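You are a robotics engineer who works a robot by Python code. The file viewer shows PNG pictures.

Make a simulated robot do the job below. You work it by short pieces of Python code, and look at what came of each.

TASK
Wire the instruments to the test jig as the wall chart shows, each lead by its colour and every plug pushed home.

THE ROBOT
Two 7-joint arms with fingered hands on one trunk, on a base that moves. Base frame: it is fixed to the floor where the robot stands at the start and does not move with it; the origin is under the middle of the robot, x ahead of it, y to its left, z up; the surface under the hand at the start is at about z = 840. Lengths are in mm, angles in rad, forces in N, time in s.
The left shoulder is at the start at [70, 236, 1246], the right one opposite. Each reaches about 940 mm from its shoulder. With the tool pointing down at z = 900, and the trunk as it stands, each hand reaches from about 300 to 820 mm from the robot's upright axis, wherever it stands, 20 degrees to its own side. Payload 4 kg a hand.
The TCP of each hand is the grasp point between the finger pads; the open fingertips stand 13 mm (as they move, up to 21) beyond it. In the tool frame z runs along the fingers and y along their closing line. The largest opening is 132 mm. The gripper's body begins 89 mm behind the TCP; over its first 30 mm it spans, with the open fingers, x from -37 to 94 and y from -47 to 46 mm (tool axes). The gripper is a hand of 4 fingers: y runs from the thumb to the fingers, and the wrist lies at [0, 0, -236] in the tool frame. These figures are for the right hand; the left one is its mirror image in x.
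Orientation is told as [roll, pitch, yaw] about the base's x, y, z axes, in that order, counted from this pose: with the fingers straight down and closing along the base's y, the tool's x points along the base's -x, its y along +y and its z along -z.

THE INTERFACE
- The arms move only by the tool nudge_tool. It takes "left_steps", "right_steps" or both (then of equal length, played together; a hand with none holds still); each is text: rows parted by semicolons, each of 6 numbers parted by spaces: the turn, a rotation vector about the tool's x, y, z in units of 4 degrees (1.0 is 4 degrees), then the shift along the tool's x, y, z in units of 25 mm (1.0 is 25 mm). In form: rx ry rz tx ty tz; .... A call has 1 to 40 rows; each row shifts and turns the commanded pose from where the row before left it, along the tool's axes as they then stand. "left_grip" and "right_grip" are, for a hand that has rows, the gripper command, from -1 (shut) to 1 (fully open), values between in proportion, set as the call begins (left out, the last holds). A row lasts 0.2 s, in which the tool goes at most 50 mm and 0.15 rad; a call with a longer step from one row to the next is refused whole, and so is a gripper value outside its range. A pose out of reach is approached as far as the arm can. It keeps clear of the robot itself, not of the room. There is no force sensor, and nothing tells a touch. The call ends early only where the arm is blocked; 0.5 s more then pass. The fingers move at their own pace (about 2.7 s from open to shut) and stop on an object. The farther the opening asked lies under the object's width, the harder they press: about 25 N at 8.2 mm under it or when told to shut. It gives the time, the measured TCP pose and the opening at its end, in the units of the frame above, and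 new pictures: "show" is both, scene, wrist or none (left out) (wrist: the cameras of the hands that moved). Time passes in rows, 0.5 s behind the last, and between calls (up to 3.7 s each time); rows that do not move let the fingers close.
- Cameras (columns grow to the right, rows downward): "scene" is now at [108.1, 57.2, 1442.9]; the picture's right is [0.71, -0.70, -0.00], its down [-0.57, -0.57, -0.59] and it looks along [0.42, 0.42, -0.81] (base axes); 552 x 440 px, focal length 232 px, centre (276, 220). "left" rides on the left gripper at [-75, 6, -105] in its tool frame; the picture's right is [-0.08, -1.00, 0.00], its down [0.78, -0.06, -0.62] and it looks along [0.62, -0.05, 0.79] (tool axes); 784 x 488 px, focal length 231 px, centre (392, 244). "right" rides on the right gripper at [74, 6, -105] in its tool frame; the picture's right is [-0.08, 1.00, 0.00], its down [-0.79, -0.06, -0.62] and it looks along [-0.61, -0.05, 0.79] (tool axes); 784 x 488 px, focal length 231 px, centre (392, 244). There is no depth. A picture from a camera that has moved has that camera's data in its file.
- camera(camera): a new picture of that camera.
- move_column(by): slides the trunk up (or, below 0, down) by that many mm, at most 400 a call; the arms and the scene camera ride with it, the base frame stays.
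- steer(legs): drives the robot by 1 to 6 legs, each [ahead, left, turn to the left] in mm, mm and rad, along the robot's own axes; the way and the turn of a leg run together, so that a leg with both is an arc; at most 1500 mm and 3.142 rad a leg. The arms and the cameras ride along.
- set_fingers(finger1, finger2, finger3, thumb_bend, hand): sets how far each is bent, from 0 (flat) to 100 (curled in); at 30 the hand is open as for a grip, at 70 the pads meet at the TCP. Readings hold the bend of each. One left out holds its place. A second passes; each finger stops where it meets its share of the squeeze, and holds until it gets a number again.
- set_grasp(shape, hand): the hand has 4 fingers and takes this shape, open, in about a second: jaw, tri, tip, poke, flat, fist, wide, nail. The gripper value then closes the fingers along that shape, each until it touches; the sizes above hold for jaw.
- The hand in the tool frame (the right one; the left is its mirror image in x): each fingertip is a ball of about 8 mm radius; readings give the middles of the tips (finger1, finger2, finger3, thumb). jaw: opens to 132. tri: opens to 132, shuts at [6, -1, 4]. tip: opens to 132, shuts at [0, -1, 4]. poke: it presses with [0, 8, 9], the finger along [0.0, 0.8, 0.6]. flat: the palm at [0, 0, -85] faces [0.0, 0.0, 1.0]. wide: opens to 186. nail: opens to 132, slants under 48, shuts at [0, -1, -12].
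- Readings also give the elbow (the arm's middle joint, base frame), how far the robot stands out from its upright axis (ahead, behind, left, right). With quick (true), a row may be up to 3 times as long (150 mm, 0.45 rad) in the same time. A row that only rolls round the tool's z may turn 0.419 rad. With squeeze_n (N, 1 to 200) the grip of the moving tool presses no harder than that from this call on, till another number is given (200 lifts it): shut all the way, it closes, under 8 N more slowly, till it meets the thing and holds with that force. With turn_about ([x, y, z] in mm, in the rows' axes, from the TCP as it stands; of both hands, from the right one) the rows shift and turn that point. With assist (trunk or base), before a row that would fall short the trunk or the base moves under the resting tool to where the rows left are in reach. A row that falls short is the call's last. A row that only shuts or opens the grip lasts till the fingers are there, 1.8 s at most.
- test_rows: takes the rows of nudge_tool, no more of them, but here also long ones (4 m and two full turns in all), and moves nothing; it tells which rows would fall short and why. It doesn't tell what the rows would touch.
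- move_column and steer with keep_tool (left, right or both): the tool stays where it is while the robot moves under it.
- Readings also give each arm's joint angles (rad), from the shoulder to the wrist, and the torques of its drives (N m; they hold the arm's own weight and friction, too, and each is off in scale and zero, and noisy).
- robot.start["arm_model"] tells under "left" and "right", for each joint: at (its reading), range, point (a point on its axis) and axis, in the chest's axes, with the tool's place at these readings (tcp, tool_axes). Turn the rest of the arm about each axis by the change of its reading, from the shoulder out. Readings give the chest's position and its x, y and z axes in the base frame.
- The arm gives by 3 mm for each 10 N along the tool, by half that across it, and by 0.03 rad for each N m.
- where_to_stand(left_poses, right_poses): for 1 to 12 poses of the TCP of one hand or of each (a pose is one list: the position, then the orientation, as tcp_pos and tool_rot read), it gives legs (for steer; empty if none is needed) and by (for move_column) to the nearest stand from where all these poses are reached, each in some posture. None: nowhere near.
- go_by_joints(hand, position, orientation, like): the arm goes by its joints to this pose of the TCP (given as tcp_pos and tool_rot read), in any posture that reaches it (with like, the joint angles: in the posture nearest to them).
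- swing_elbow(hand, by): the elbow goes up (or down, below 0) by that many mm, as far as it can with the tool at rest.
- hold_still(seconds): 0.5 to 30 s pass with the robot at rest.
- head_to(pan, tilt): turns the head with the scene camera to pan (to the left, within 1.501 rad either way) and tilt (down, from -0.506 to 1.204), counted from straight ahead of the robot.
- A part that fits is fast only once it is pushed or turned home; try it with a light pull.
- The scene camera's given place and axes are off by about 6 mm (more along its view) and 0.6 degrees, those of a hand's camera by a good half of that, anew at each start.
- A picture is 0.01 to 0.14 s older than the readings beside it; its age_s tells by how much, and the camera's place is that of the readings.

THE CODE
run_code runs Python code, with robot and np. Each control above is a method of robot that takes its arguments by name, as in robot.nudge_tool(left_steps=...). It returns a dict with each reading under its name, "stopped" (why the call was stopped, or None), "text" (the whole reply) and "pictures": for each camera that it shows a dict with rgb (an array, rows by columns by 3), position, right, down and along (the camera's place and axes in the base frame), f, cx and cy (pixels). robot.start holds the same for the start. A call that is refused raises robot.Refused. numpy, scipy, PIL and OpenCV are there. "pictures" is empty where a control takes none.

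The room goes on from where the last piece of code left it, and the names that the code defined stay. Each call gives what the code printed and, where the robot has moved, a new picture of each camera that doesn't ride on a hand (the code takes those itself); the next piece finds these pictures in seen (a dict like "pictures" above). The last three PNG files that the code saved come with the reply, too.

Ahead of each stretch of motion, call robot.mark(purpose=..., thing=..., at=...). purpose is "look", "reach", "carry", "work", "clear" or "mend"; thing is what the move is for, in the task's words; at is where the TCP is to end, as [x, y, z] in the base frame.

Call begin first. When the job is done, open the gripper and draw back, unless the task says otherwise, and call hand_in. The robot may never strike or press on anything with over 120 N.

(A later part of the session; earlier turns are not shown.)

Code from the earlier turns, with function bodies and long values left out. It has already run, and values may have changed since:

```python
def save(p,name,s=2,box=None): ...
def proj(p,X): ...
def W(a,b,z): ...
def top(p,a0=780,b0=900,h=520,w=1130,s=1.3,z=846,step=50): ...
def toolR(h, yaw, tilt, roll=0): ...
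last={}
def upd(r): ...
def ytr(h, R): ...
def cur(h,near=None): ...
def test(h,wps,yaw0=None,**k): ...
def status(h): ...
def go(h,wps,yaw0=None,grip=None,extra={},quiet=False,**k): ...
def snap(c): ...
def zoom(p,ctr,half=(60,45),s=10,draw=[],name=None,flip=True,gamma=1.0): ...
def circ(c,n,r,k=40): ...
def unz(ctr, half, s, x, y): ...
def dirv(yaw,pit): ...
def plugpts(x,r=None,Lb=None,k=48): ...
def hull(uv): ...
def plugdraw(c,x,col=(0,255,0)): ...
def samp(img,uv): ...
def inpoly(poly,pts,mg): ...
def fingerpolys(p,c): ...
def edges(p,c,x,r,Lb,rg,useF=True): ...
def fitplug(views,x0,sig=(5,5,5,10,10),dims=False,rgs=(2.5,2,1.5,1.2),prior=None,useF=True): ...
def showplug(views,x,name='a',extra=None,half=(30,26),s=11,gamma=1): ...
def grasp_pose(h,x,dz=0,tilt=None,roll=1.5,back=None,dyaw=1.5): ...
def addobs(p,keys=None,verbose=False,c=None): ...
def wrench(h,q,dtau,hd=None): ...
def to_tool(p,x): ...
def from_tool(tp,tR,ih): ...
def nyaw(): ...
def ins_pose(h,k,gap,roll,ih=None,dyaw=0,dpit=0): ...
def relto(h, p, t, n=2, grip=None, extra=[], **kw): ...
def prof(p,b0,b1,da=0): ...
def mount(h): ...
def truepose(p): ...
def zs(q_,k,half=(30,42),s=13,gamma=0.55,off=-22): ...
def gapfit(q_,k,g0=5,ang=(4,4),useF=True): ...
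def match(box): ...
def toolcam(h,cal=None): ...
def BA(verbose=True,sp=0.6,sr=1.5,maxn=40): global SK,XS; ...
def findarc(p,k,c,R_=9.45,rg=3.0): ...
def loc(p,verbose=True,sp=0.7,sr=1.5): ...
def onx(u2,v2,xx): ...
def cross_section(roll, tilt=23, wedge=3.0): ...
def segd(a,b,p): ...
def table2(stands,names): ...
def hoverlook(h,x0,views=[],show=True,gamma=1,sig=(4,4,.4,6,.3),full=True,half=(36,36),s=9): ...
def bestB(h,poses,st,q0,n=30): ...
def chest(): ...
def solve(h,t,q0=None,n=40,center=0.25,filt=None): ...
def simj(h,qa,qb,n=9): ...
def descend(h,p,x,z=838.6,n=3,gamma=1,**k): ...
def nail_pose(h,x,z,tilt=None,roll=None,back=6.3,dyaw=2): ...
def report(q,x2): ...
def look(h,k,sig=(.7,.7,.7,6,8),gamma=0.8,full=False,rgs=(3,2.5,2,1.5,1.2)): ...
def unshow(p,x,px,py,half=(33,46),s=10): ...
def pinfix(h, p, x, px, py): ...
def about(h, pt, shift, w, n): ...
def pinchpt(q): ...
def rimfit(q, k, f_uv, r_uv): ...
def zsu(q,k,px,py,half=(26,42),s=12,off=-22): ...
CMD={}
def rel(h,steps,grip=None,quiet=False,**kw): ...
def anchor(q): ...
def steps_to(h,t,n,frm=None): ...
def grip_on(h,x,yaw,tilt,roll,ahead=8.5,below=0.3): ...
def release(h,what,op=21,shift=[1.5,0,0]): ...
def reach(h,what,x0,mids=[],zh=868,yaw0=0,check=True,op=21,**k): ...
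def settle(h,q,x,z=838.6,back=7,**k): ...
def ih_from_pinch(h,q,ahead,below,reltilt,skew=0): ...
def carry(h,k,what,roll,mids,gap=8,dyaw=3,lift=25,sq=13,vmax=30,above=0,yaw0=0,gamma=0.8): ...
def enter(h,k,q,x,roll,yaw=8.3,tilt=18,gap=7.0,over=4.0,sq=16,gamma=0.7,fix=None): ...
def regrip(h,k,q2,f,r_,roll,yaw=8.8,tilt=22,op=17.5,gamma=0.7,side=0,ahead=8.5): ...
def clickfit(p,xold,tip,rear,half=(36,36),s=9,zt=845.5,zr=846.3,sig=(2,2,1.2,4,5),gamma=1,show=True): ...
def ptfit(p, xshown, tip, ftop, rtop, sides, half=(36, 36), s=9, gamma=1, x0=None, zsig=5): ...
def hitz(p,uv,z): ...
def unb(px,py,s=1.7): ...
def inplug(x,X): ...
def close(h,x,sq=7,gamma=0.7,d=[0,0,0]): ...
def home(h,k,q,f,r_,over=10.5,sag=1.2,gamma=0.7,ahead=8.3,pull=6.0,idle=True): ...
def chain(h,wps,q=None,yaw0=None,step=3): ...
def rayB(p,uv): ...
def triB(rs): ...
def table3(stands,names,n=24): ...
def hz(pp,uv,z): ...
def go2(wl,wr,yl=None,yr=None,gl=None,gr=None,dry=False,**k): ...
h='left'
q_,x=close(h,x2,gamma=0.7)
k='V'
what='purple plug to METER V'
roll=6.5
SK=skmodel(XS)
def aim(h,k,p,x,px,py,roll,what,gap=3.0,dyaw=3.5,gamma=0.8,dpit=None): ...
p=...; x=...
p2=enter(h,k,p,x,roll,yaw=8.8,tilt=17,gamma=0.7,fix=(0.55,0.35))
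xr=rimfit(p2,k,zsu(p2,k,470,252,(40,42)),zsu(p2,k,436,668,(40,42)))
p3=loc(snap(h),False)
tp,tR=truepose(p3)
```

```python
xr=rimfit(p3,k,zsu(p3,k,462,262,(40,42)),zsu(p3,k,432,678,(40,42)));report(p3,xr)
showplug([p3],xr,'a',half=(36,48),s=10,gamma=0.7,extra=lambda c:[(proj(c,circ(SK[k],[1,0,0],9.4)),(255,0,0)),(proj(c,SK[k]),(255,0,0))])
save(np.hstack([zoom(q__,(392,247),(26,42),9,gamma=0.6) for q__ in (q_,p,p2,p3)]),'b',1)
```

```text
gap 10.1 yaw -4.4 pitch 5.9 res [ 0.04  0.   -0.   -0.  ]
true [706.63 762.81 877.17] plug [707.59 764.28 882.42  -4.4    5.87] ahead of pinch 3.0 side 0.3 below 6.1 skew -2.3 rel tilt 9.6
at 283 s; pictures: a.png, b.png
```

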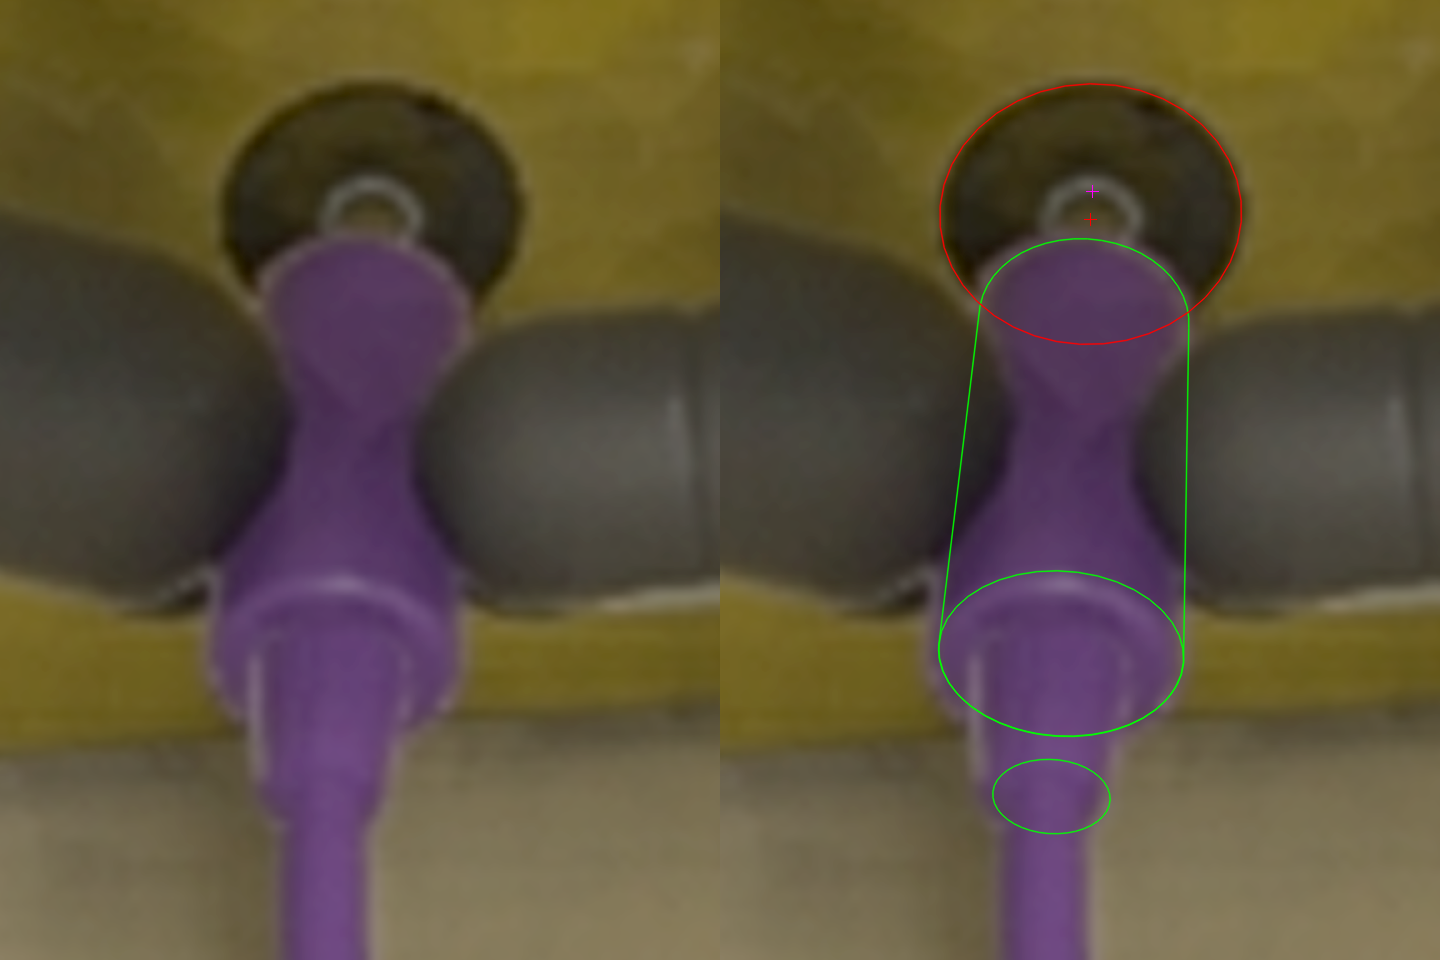

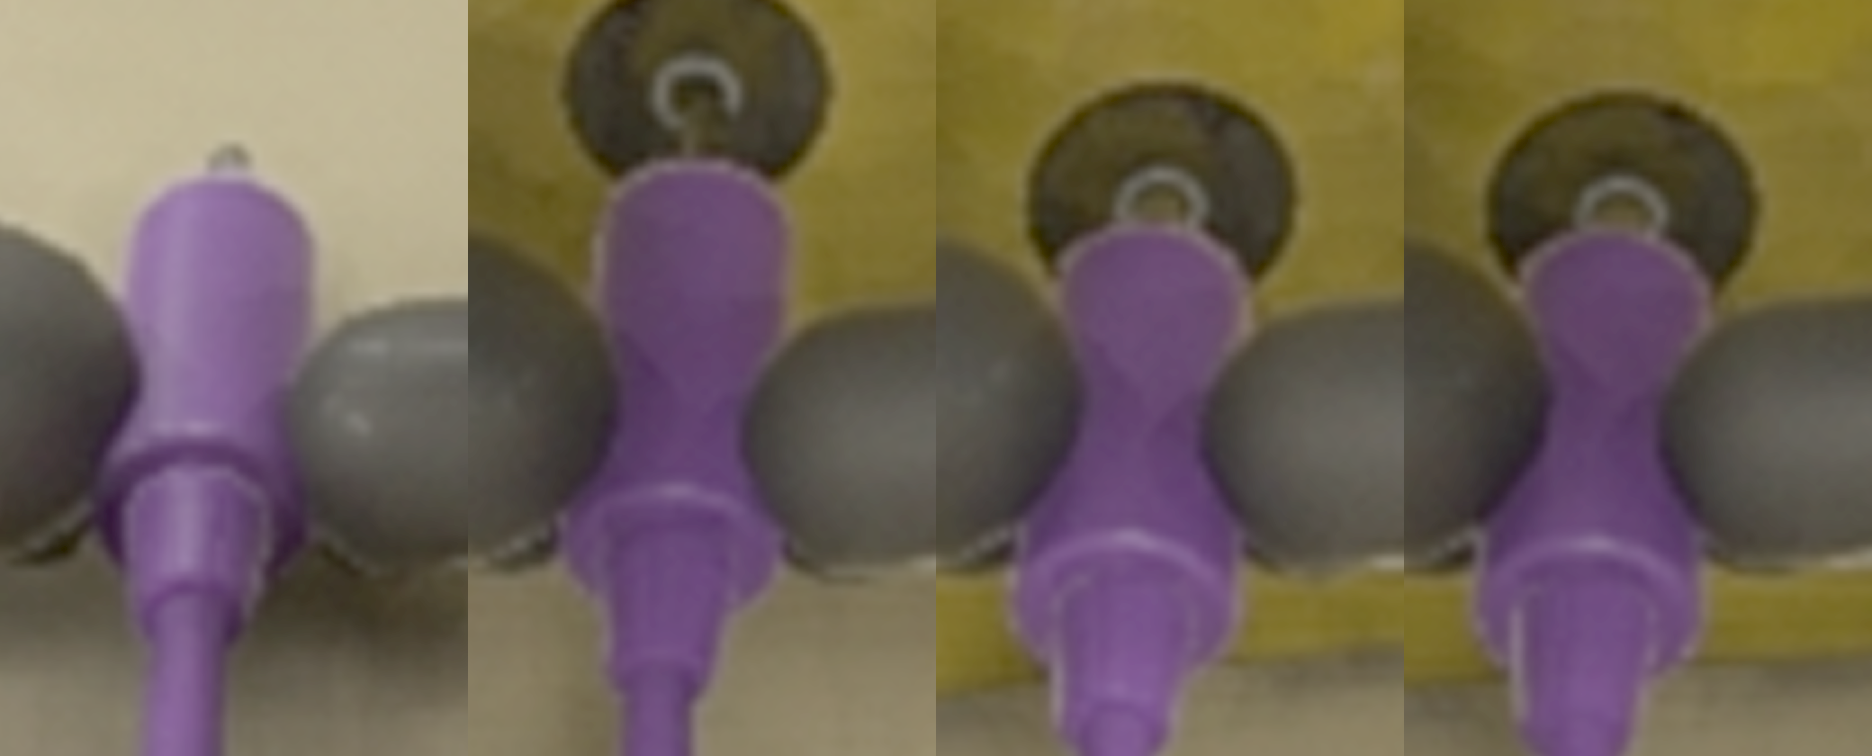

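```python
robot.mark(purpose='work',thing=what,at=W(711,762,878).tolist())
rel(h,steps_to(h,np.array([712.5,760.6,879.8,-6.8,15.0,6.5]),3))
p2=loc(snap(h),False);print(truepose(p2)[0],CMD[h][0],last[h+'_bend'])
tp,tR=truepose(p2)
for i,t_ in enumerate(p2['tips']): print(i,t_,tp+tR@t_)
save(zs(p2,k,(40,42),12,0.7),'a',1)
```

```text
left t 283.6 pose [709.9 763.1 877.2  -6.6  14.6   6.6] open 87.7 q [ 1.57  0.73 -2.26  0.46 -0.9   0.54 -0.1 ] elbow [ 379.  579. 1231.] stopped None
   tips [[-23.0, 84.6, 2.0], [0.1, 9.2, -11.3], [23.5, 97.6, -8.1], [0.2, -15.3, -11.1]] tq [22.03, -2.99, 4.8, -3.01, 1.85, 0.52, -0.17]
[709.63 762.83 877.89] [712.5 760.6 879.8] [18.0, 74.0, 5.0, 57.0]
0 [-23.   84.6   2. ] [678.61 682.65 860.57]
1 [  0.1   9.2 -11.3] [705.7  752.82 887.73]
2 [23.5 97.6 -8.1] [719.01 662.58 880.52]
3 [  0.2 -15.3 -11.1] [708.61 777.01 890.35]
at 284 s; pictures: scene, a.png
```

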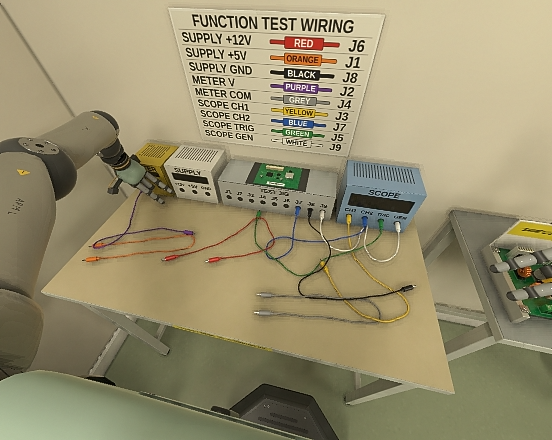

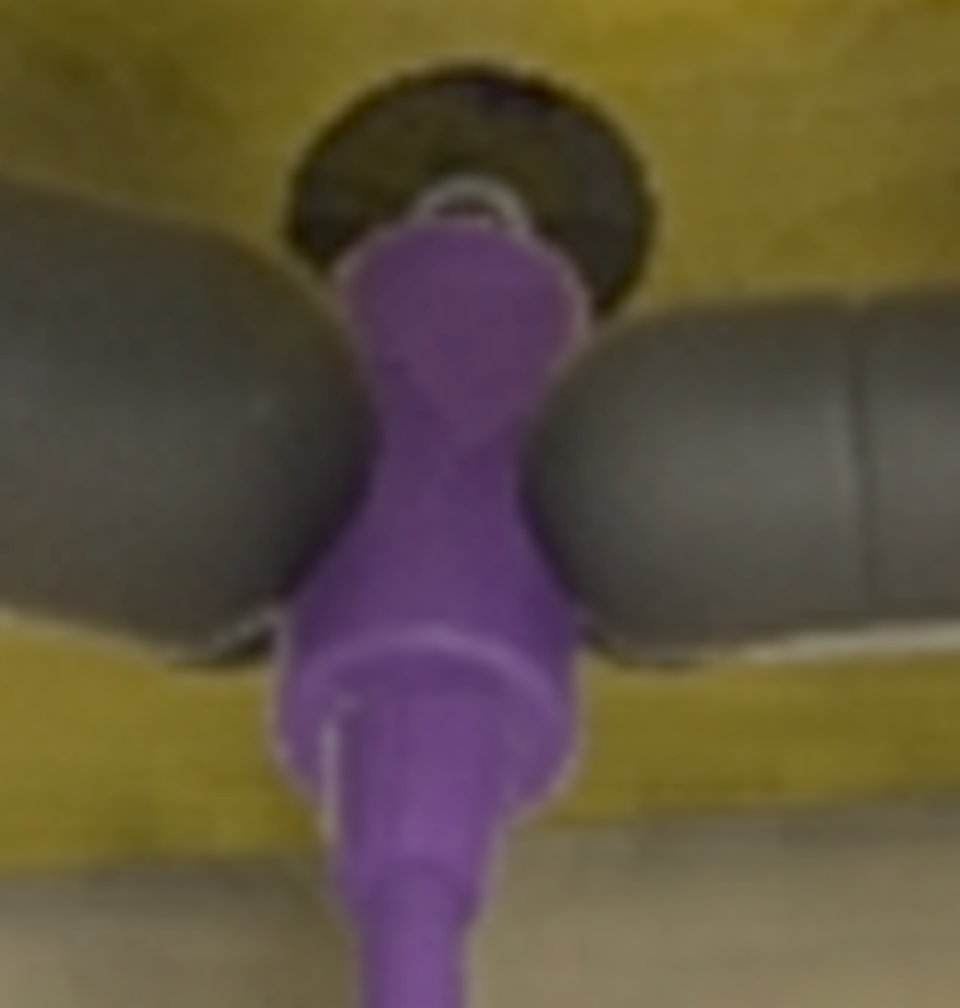

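```python
p4=regrip(h,k,p2,(462,220),(430,635),roll,yaw=8.8,tilt=23,gamma=0.7)
```

```text
gap 7.3 yaw -5.1 pitch 5.0 res [ 0.03  0.   -0.   -0.  ]
true [709.63 762.83 877.89] plug [710.38 764.3  883.03  -5.06   4.97] ahead of pinch 2.8 side 0.3 below 6.2 skew -2.0 rel tilt 9.9
left t 286.3 pose [705.1 764.5 868.4  -9.2  22.5   6.4] open 18.5 q [ 1.59  0.96 -2.09  0.78 -0.77  0.32 -0.14] elbow [ 325.  639. 1238.] stopped None
   tips [[-22.0, 102.7, -11.5], [0.0, 17.1, -11.5], [23.3, 101.5, -9.5], [0.2, -19.3, -12.9]] tq [17.77, 0.39, 5.01, -2.56, 0.56, -0.16, -0.02]
true [706.72 763.94 869.55] miss [-0.08 -0.74  2.46]
at 286 s; pictures: scene, a.png
```

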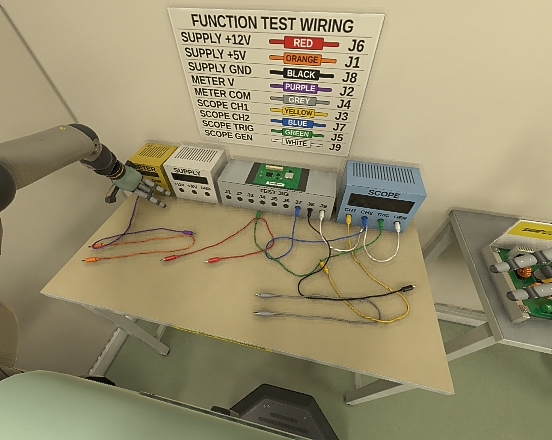

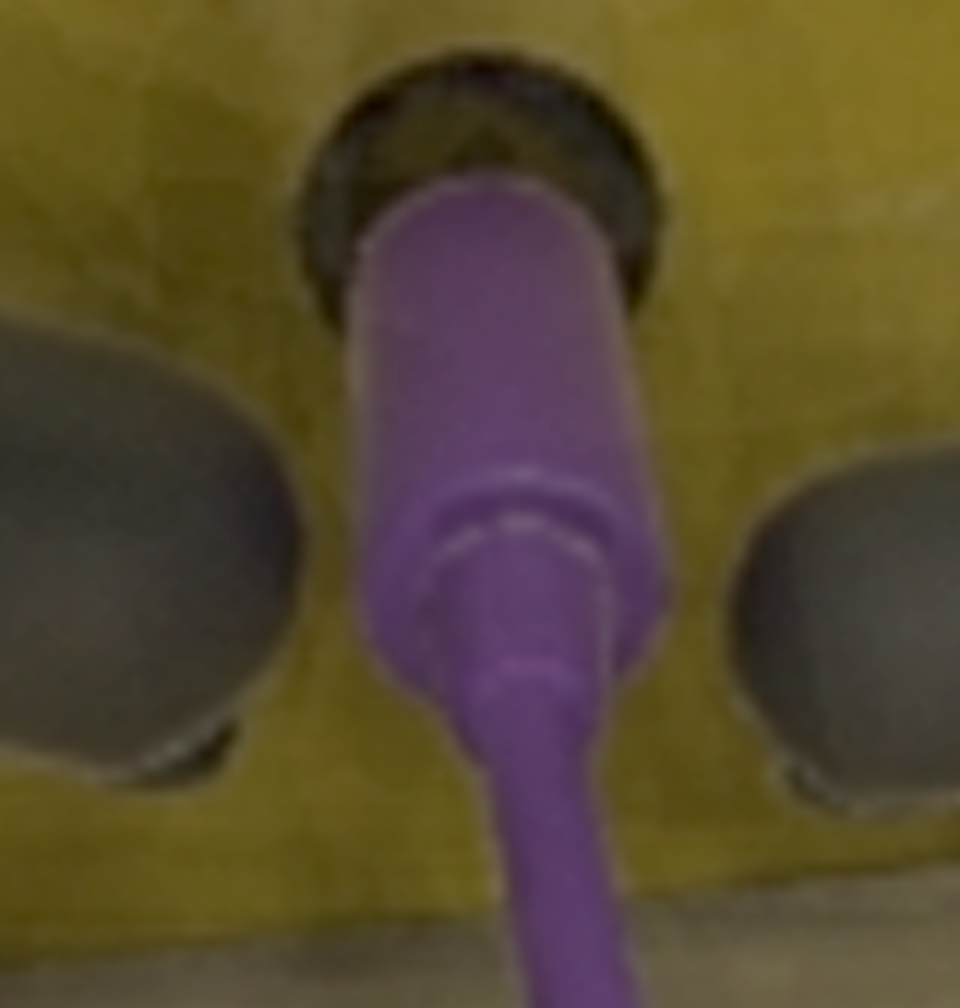

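```python
def home(h,k,q,f,r_,over=10.5,sag=1.2,gamma=0.7,ahead=8.3,pull=6.0,idle=True,dside=0):
    xr=rimfit(q,k,zsu(q,k,*f,(40,42)),zsu(q,k,*r_,(40,42)));report(q,xr)
    gap=SK[k][0]-xr[0]-13.25;yw=nyaw()+0.3*(xr[3]-nyaw());o=q['t'][3:]
    t=grip_on(h,np.r_[SK[k]-dirv(yw,xr[4])*(gap+13.25),yw,xr[4]],*o,ahead=ahead,below=0.6);d=t[:3]-CMD[h][0];print('fix',d)
    if np.abs(d).max()>1.0: rel(h,[d],quiet=True)
    rel(h,[[0,0,0]],grip=0,squeeze_n=40,quiet=True)
    th=grip_on(h,np.r_[SK[k]-dirv(nyaw(),0)*(-1.8+13.25),nyaw(),0],*o,ahead=ahead,below=0.6);print('home at',th[:3])
    tips=np.array(last[h+'_fingertips']);F=th[:3]+tips@toolR(h,*o).T;i=[0,2][int(F[2,0]>F[0,0])]
    clear=SK[k][0]+0.015*(F[i,1]-SK[k][1])-F[i,0]-8;print('idle finger',i+1,'clear',clear,last[h+'_bend'])
    if clear<3.5 and idle: upd(robot.set_fingers(**{'finger%d'%(i+1):0,'hand':h}))
    th[:3]+=[over,dside,sag]
    rel(h,steps_to(h,th,5))
    q6=loc(snap(h),False);tp=truepose(q6)[0];print(tp,last[h+'_bend'])
    q8=q6
    if pull:
        rel(h,steps_to(h,np.r_[tp+[-pull,-0.3*dside,0.6],o],3))
        q8=loc(snap(h),False);print(truepose(q8)[0])
    save(np.hstack([zs(q_,k,(26,42),12,gamma) for q_ in (q6,q8)]),'a',1);return q6,q8
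r=test(h,[np.array([726,760,877,-8.8,23,6.5])],vmax=4)
if r['text'].startswith('every'): p6,p8=home(h,k,p4,(487,175),(518,476),dside=-3,sag=2.5)
```

```text
7 rows
every row is in reach
left fingertips at the last pose, as now bent (base frame): [[433.0, 849.0, 869.0], [439.0, 936.0, 887.0], [476.0, 857.0, 886.0], [432.0, 971.0, 893.0]]
gap 6.3 yaw -1.9 pitch 5.0 res [ 0.08 -0.   -0.    0.  ]
true [706.72 763.94 869.55] plug [711.24 763.16 883.1   -1.94   5.  ] ahead of pinch 9.4 side 0.2 below -1.5 skew -7.6 rel tilt 18.2
fix [ 1.   -1.34  2.34]
home at [715.65 762.33 874.32]
idle finger 3 clear -0.27825269290030974 [11.0, 74.0, 13.0, 91.0]
left t 291.0 pose [716.2 764.2 872.7  -8.6  22.4   6.4] open 90.4 q [ 1.57  0.9  -2.09  0.69 -0.78  0.36 -0.14] elbow [ 338.  620. 1236.] stopped None
   tips [[-22.4, 88.9, -0.9], [0.7, 10.3, -12.0], [23.0, 101.8, -11.5], [0.4, -12.6, -14.9]] tq [26.39, -4.95, 8.86, -2.8, 4.42, -0.15, -0.06]
[716.79 763.4  873.87] [15.0, 74.0, 0.0, 91.0]
left t 292.1 pose [714.1 762.9 875.   -8.7  23.    6.5] open 90.7 q [ 1.59  0.95 -2.08  0.77 -0.78  0.32 -0.14] elbow [ 329.  636. 1238.] stopped None
   tips [[-22.4, 88.9, -0.9], [0.3, 10.8, -11.3], [23.0, 101.8, -11.5], [0.5, -13.9, -12.8]] tq [18.16, 0.65, 4.62, -2.97, -0.17, 0.32, -0.07]
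[715.01 762.91 874.55]
at 292 s; pictures: scene, a.png
```

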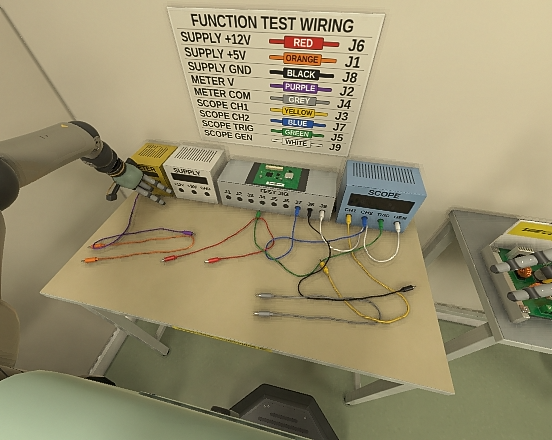

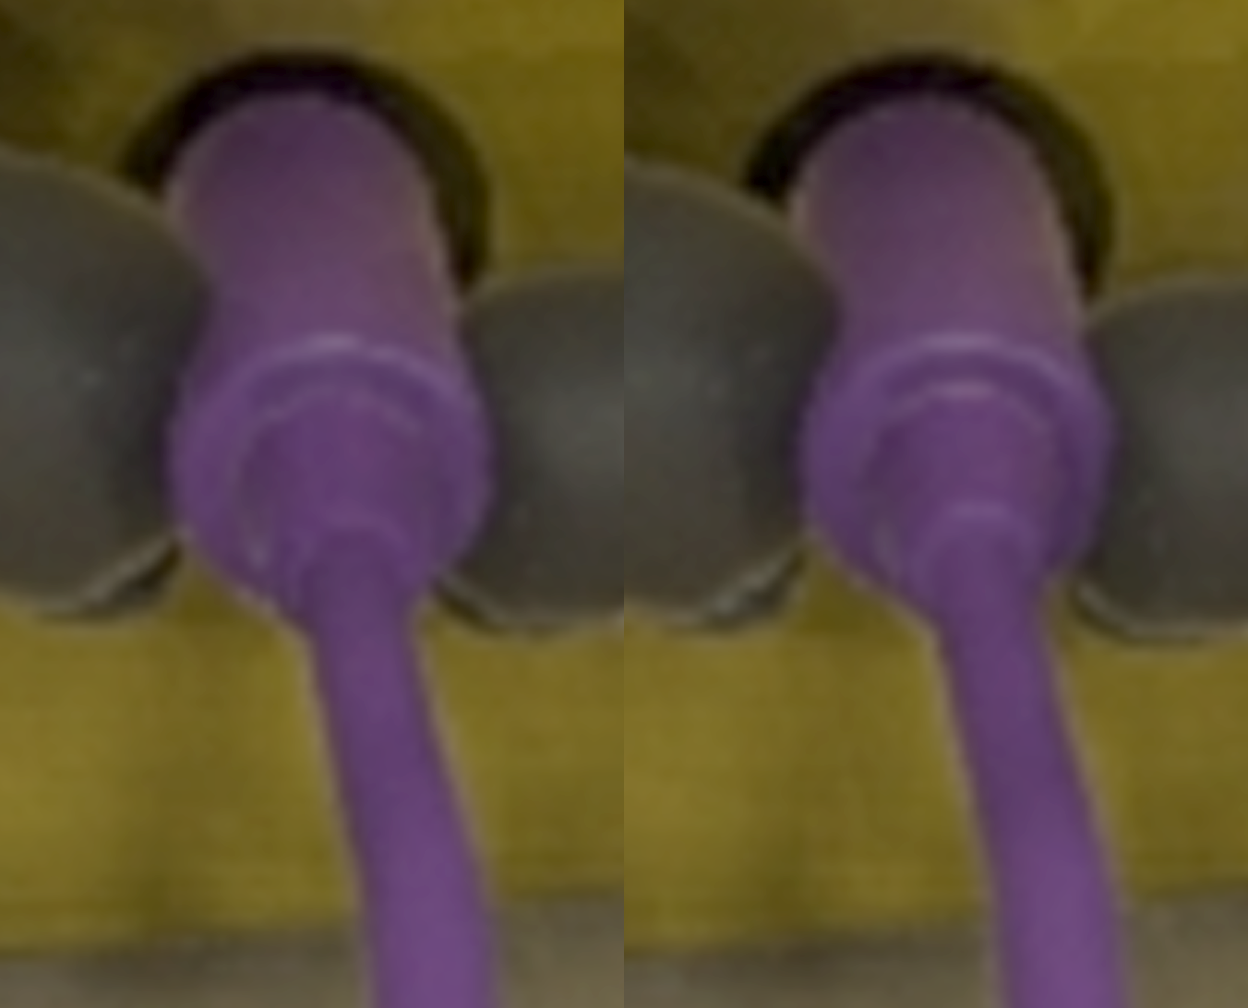

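```python
s=snap('scene');im=top(s,a0=620,b0=640,h=230,w=330,s=4);save(im,'c',1)
for nm,(a_,b_) in (('red2',(490,408)),('red1',(470,541))):
    for yw in (100,105,110,115,120,125):
        out=[]
        for sg_ in (1,-1):
            Q,m,el=solve(h,np.array([a_,b_,839,yw,16,-3.]),n=60,filt=lambda Q:(Q[:,1]<1.57)&(Q[:,2]<0)&(sg_*Q[:,6]>0))
            out.append((round(float(m),2),np.round(Q,2).tolist()) if m>0 else None)
        print(nm,yw,out)
```

```text
red2 100 [None, None]
red2 105 [None, None]
red2 110 [None, None]
red2 115 [None, (0.03, [1.9, 0.49, -2.43, 1.9, -1.11, 0.07, -2.97])]
red2 120 [None, (0.08, [1.86, 0.52, -2.37, 1.87, -1.16, 0.08, -2.92])]
red2 125 [None, (0.14, [1.85, 0.53, -2.35, 1.85, -1.18, 0.1, -2.86])]
red1 100 [(0.14, [1.77, 1.01, -2.21, 1.95, -1.32, -0.24, 2.69]), None]
red1 105 [(0.14, [1.77, 0.99, -2.21, 1.93, -1.33, -0.21, 2.77]), None]
red1 110 [(0.13, [1.77, 0.98, -2.2, 1.91, -1.34, -0.18, 2.85]), None]
red1 115 [(0.08, [1.76, 0.97, -2.19, 1.88, -1.35, -0.15, 2.92]), None]
red1 120 [(0.03, [1.67, 0.99, -2.07, 1.85, -1.42, -0.16, 2.97]), None]
red1 125 [None, None]
at 292 s; pictures: c.png
```

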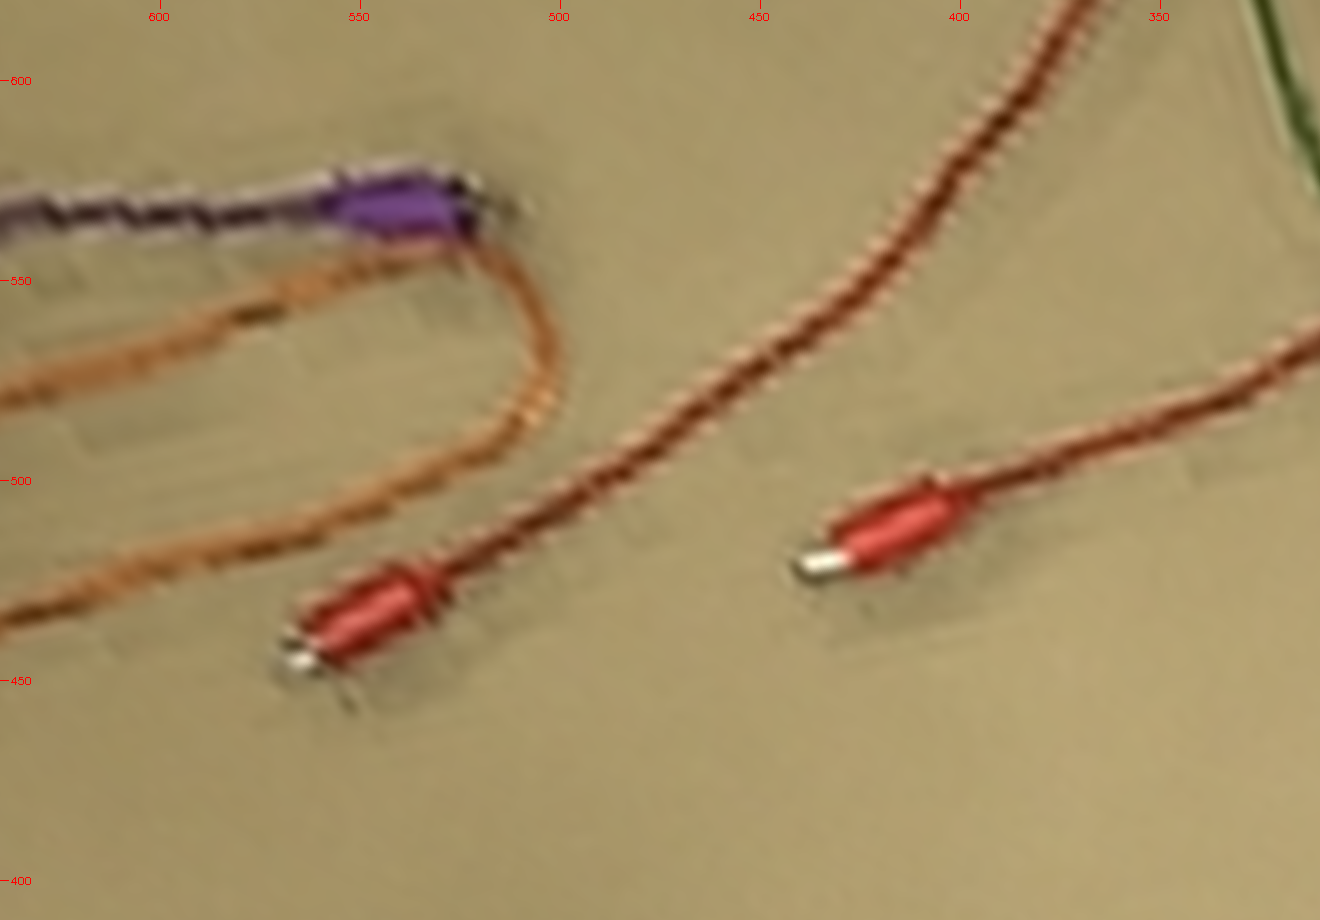

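```python
release(h,'purple plug in METER V',op=18,shift=[3.5,0,0])
x0=[469,545,846.3,117,0]
c0=cur(h);hov=nail_pose(h,x0,876,dyaw=6)
wp=[c0+[-24,0,42,0,0,0],np.array([600,680,950,35,19,2]),hov+[12,15,50,-14,0,0],hov]
chain(h,wp,step=3)
r=test(h,wp+[hov+[0,0,-37,0,0,0]],wmax=0.146)
if r['text'].startswith('every'):
    robot.mark(purpose='reach',thing='red plug',at=W(*hov[:2],840).tolist())
    go(h,wp,grip=21,wmax=0.146)
    p,x=hoverlook(h,x0,sig=(6,6,.4,8,.3))
```

```text
[703. 765. 896.  -9.  23.   7.] [ 1.6   0.98 -1.99  0.79 -0.87  0.27 -0.2 ] 0.58 [ 319.  639. 1243.]
[651. 727. 931.  11.  21.   5.] [ 1.69  1.17 -1.84  1.24 -1.09 -0.07  0.25] 0.37 [ 264.  675. 1260.]
[605. 684. 946.  33.  19.   2.] [ 1.83  1.2  -1.95  1.51 -1.26 -0.18  0.86] 0.21 [ 252.  680. 1277.]
[562. 640. 942.  55.  18.   0.] [ 1.98  1.16 -2.14  1.71 -1.34 -0.18  1.48] 0.13 [ 258.  674. 1299.]
[520. 596. 934.  78.  17.  -1.] [ 2.06  1.08 -2.27  1.87 -1.38 -0.13  2.09] 0.08 [ 273.  662. 1318.]
[481. 555. 915. 100.  16.  -3.] [ 2.05  1.01 -2.32  1.98 -1.39 -0.08  2.66] 0.08 [ 294.  647. 1324.]
[472. 543. 876. 111.  16.  -3.] [ 1.9   0.97 -2.27  1.94 -1.37 -0.1   2.87] 0.1 [ 313.  639. 1301.]
18 rows
every row is in reach
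left fingertips at the last pose, as now bent (base frame): [[351.0, 706.0, 839.0], [280.0, 672.0, 849.0], [333.0, 745.0, 863.0], [258.0, 652.0, 851.0]]
left t 297.4 pose [468.9 542.6 873.9 110.8  16.   -3.3] open 21.1 q [ 1.86  1.   -2.2   1.96 -1.41 -0.13  2.88] elbow [ 309.  647. 1292.] stopped None
   tips [[-21.8, 103.1, -11.9], [0.7, 18.9, -11.1], [23.0, 101.8, -11.5], [0.1, -19.5, -11.7]] tq [13.6, -2.71, 6.16, -0.34, -0.31, -0.32, 0.01]
loc [0. 0. 0. 0. 0. 0.] {}
plug [468.35 547.63 846.1  107.35  -0.09] [0.16 0.41 0.37 0.69 0.3 ] vs guess [-0.65  2.63 -0.2  -9.65 -0.09]
at 297 s; pictures: scene, a.png, b.png
```

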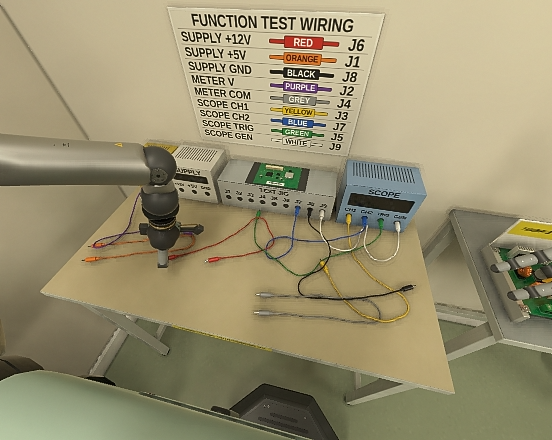

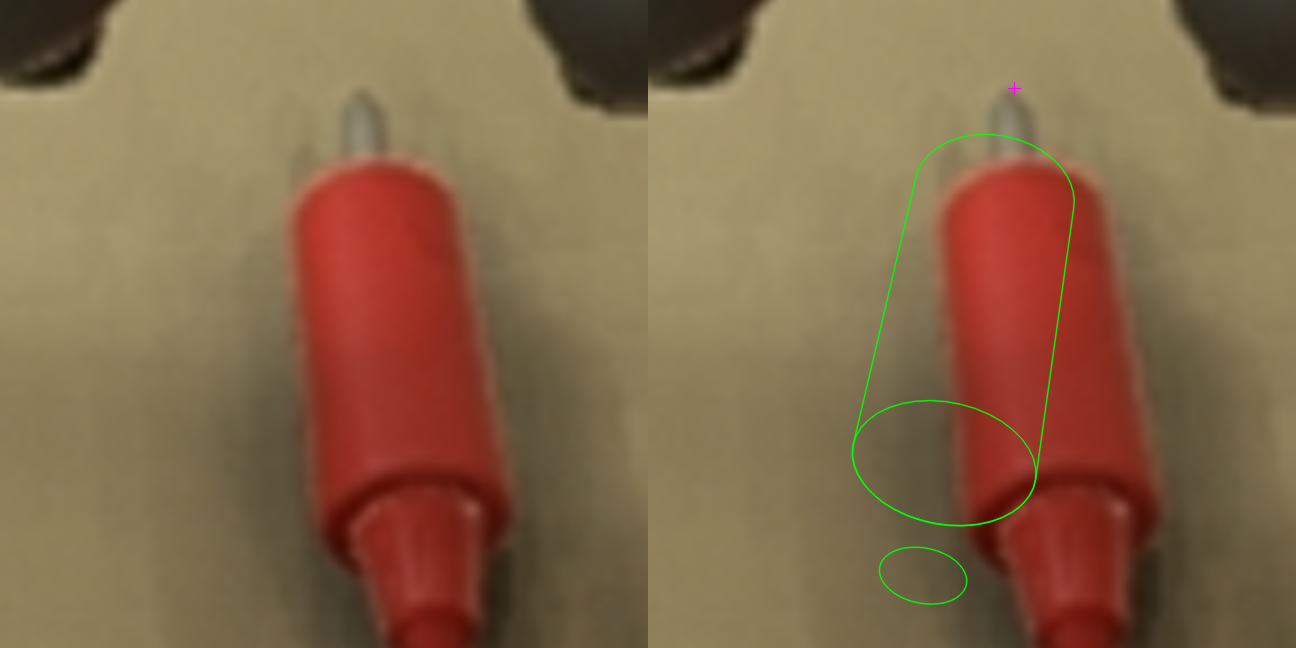

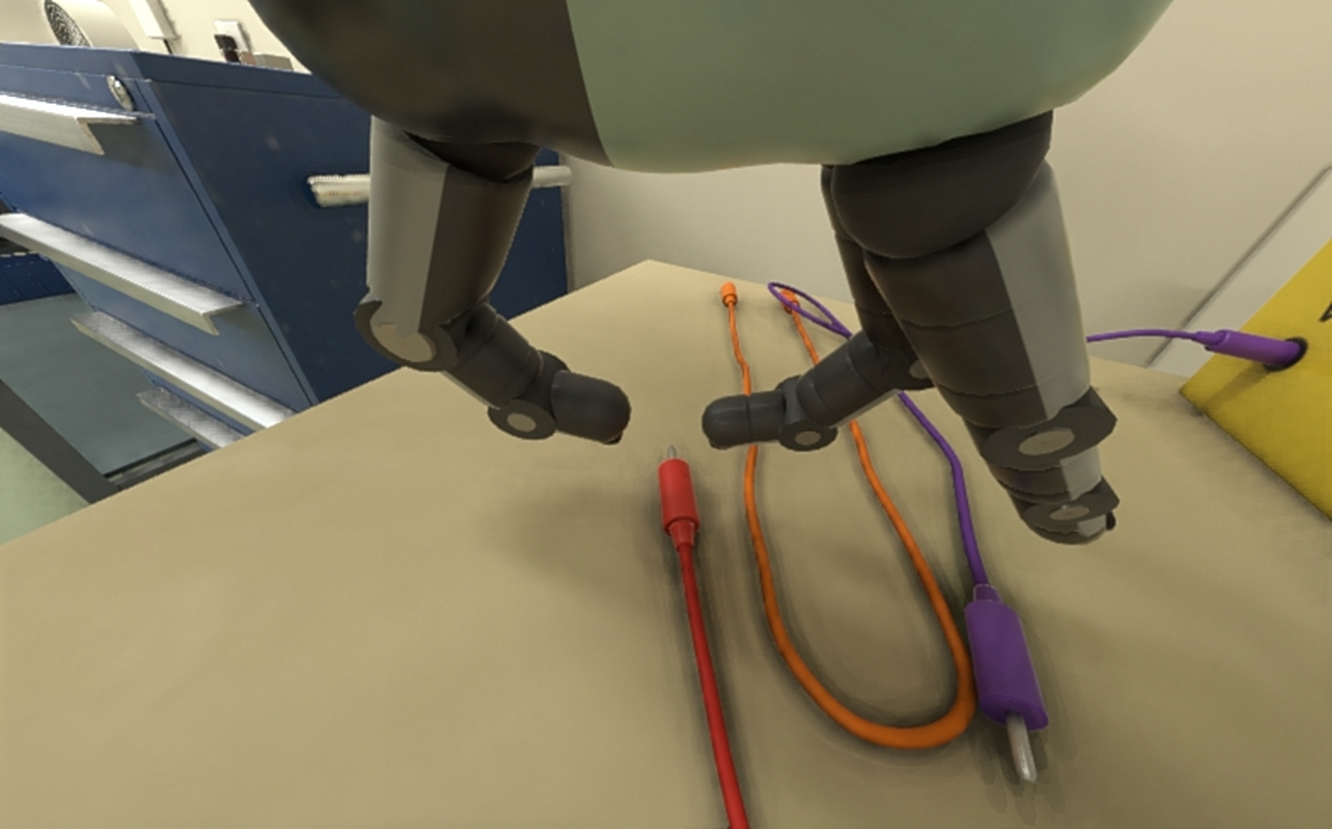

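```python
x[2]=846.3;xs=x.copy()
x=ptfit(p,xs,(361,106),(375,160),(420,464),[(294,225),(316,500),(456,210),(507,490)],zsig=0.4,x0=np.r_[xs[:3],118,0])
Rr=hz(p,unb(990,610),846.3);Ff=hz(p,unb(1014,712),846.3);xp=np.r_[(Rr+Ff)/2,np.degrees(np.arctan2(*(Ff-Rr)[[1,0]])),0]
xp,sd=fitplug([p],xp,sig=(4,4,.4,6,.3),rgs=(4,3,2,1.5));print('purple',xp,inplug(x,xp[:3]))
for dy in (2,6,9):
    g=nail_pose(h,x,838.6,back=7,dyaw=dy,roll=4);R=toolR(h,*g[3:])
    print(dy,g,[np.round(inplug(xp,g[:3]+R@t_),0).tolist() for t_ in p['tips'][[0,2]]])
showplug([p],xp,'b',half=(50,50),s=6)
```

```text
plug [474.54 546.3  846.39 119.72   2.52] sd [0.18 0.4  0.39 0.42 0.58] res [ 0.17  0.8  -1.48  0.55 -0.14  0.46 -0.36  0.54  0.23  0.25]
purple [575.3  533.7  848.27 -89.84  -0.33] [-60.9 -81.3 848.3]
2 [477.84 543.71 838.6  117.72  16.    -4.  ] [[-36.0, 5.0, 851.0], [-74.0, -17.0, 863.0]]
6 [478.08 543.72 838.6  113.72  16.    -4.  ] [[-29.0, 6.0, 851.0], [-68.0, -13.0, 863.0]]
9 [478.26 543.71 838.6  110.72  16.    -4.  ] [[-24.0, 7.0, 851.0], [-63.0, -10.0, 863.0]]
at 297 s; pictures: a.png, b.png
```

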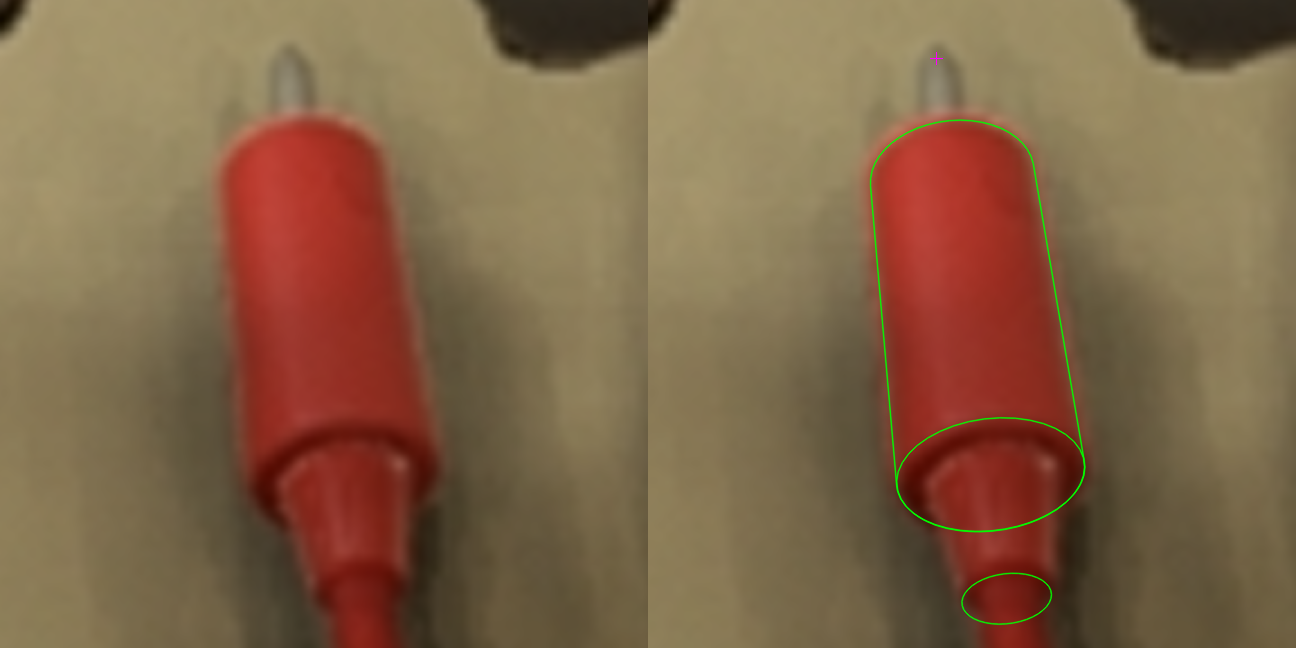

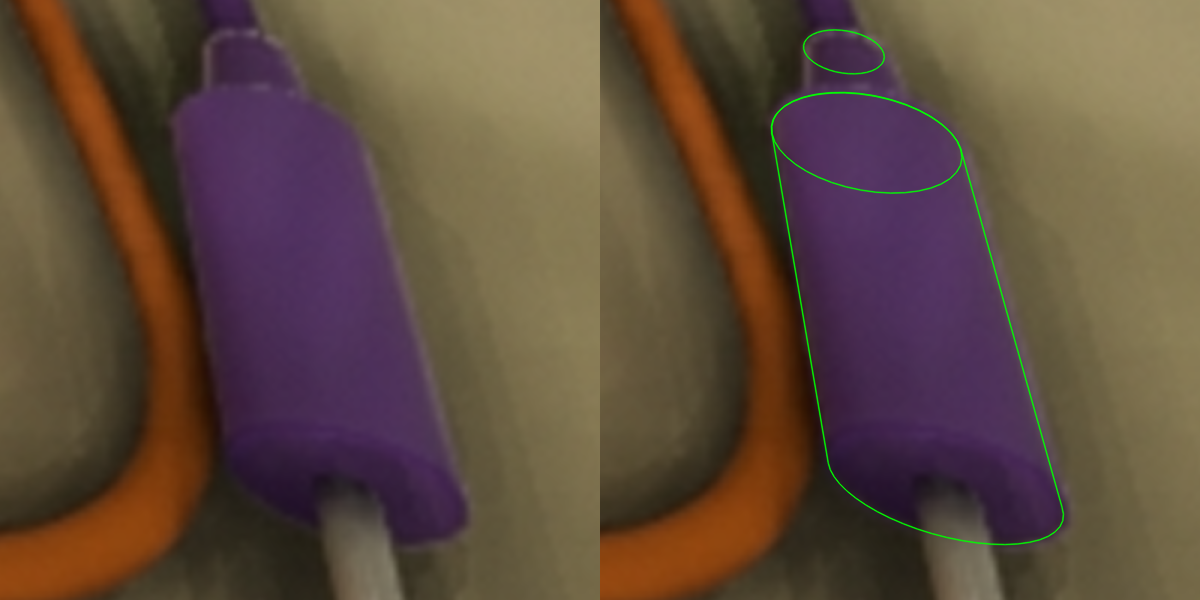

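```python
s_=snap('scene');save(top(s_),'a',1)
pp=loc(snap('left'));save(pp['rgb'][::-1,::-1],'b',1.7)
save(s_['rgb'],'c',2)
status('left');print(nail_pose(h,x,838.5,back=7,dyaw=6,roll=4))
```

```text
loc [0. 0. 0. 0. 0. 0.] {}
left t 297.4 pose [468.9 542.6 873.9 110.8  16.   -3.3] open 21.1 q [ 1.86  1.   -2.2   1.96 -1.41 -0.13  2.88] elbow [ 309.  647. 1292.] stopped None
   tips [[-21.8, 103.1, -11.9], [0.7, 18.9, -11.1], [23.0, 101.8, -11.5], [0.1, -19.5, -11.7]] tq [13.6, -2.71, 6.16, -0.34, -0.31, -0.32, 0.01]
[478.08 543.72 838.5  113.72  16.    -4.  ]
at 297 s; pictures: a.png, b.png, c.png
```

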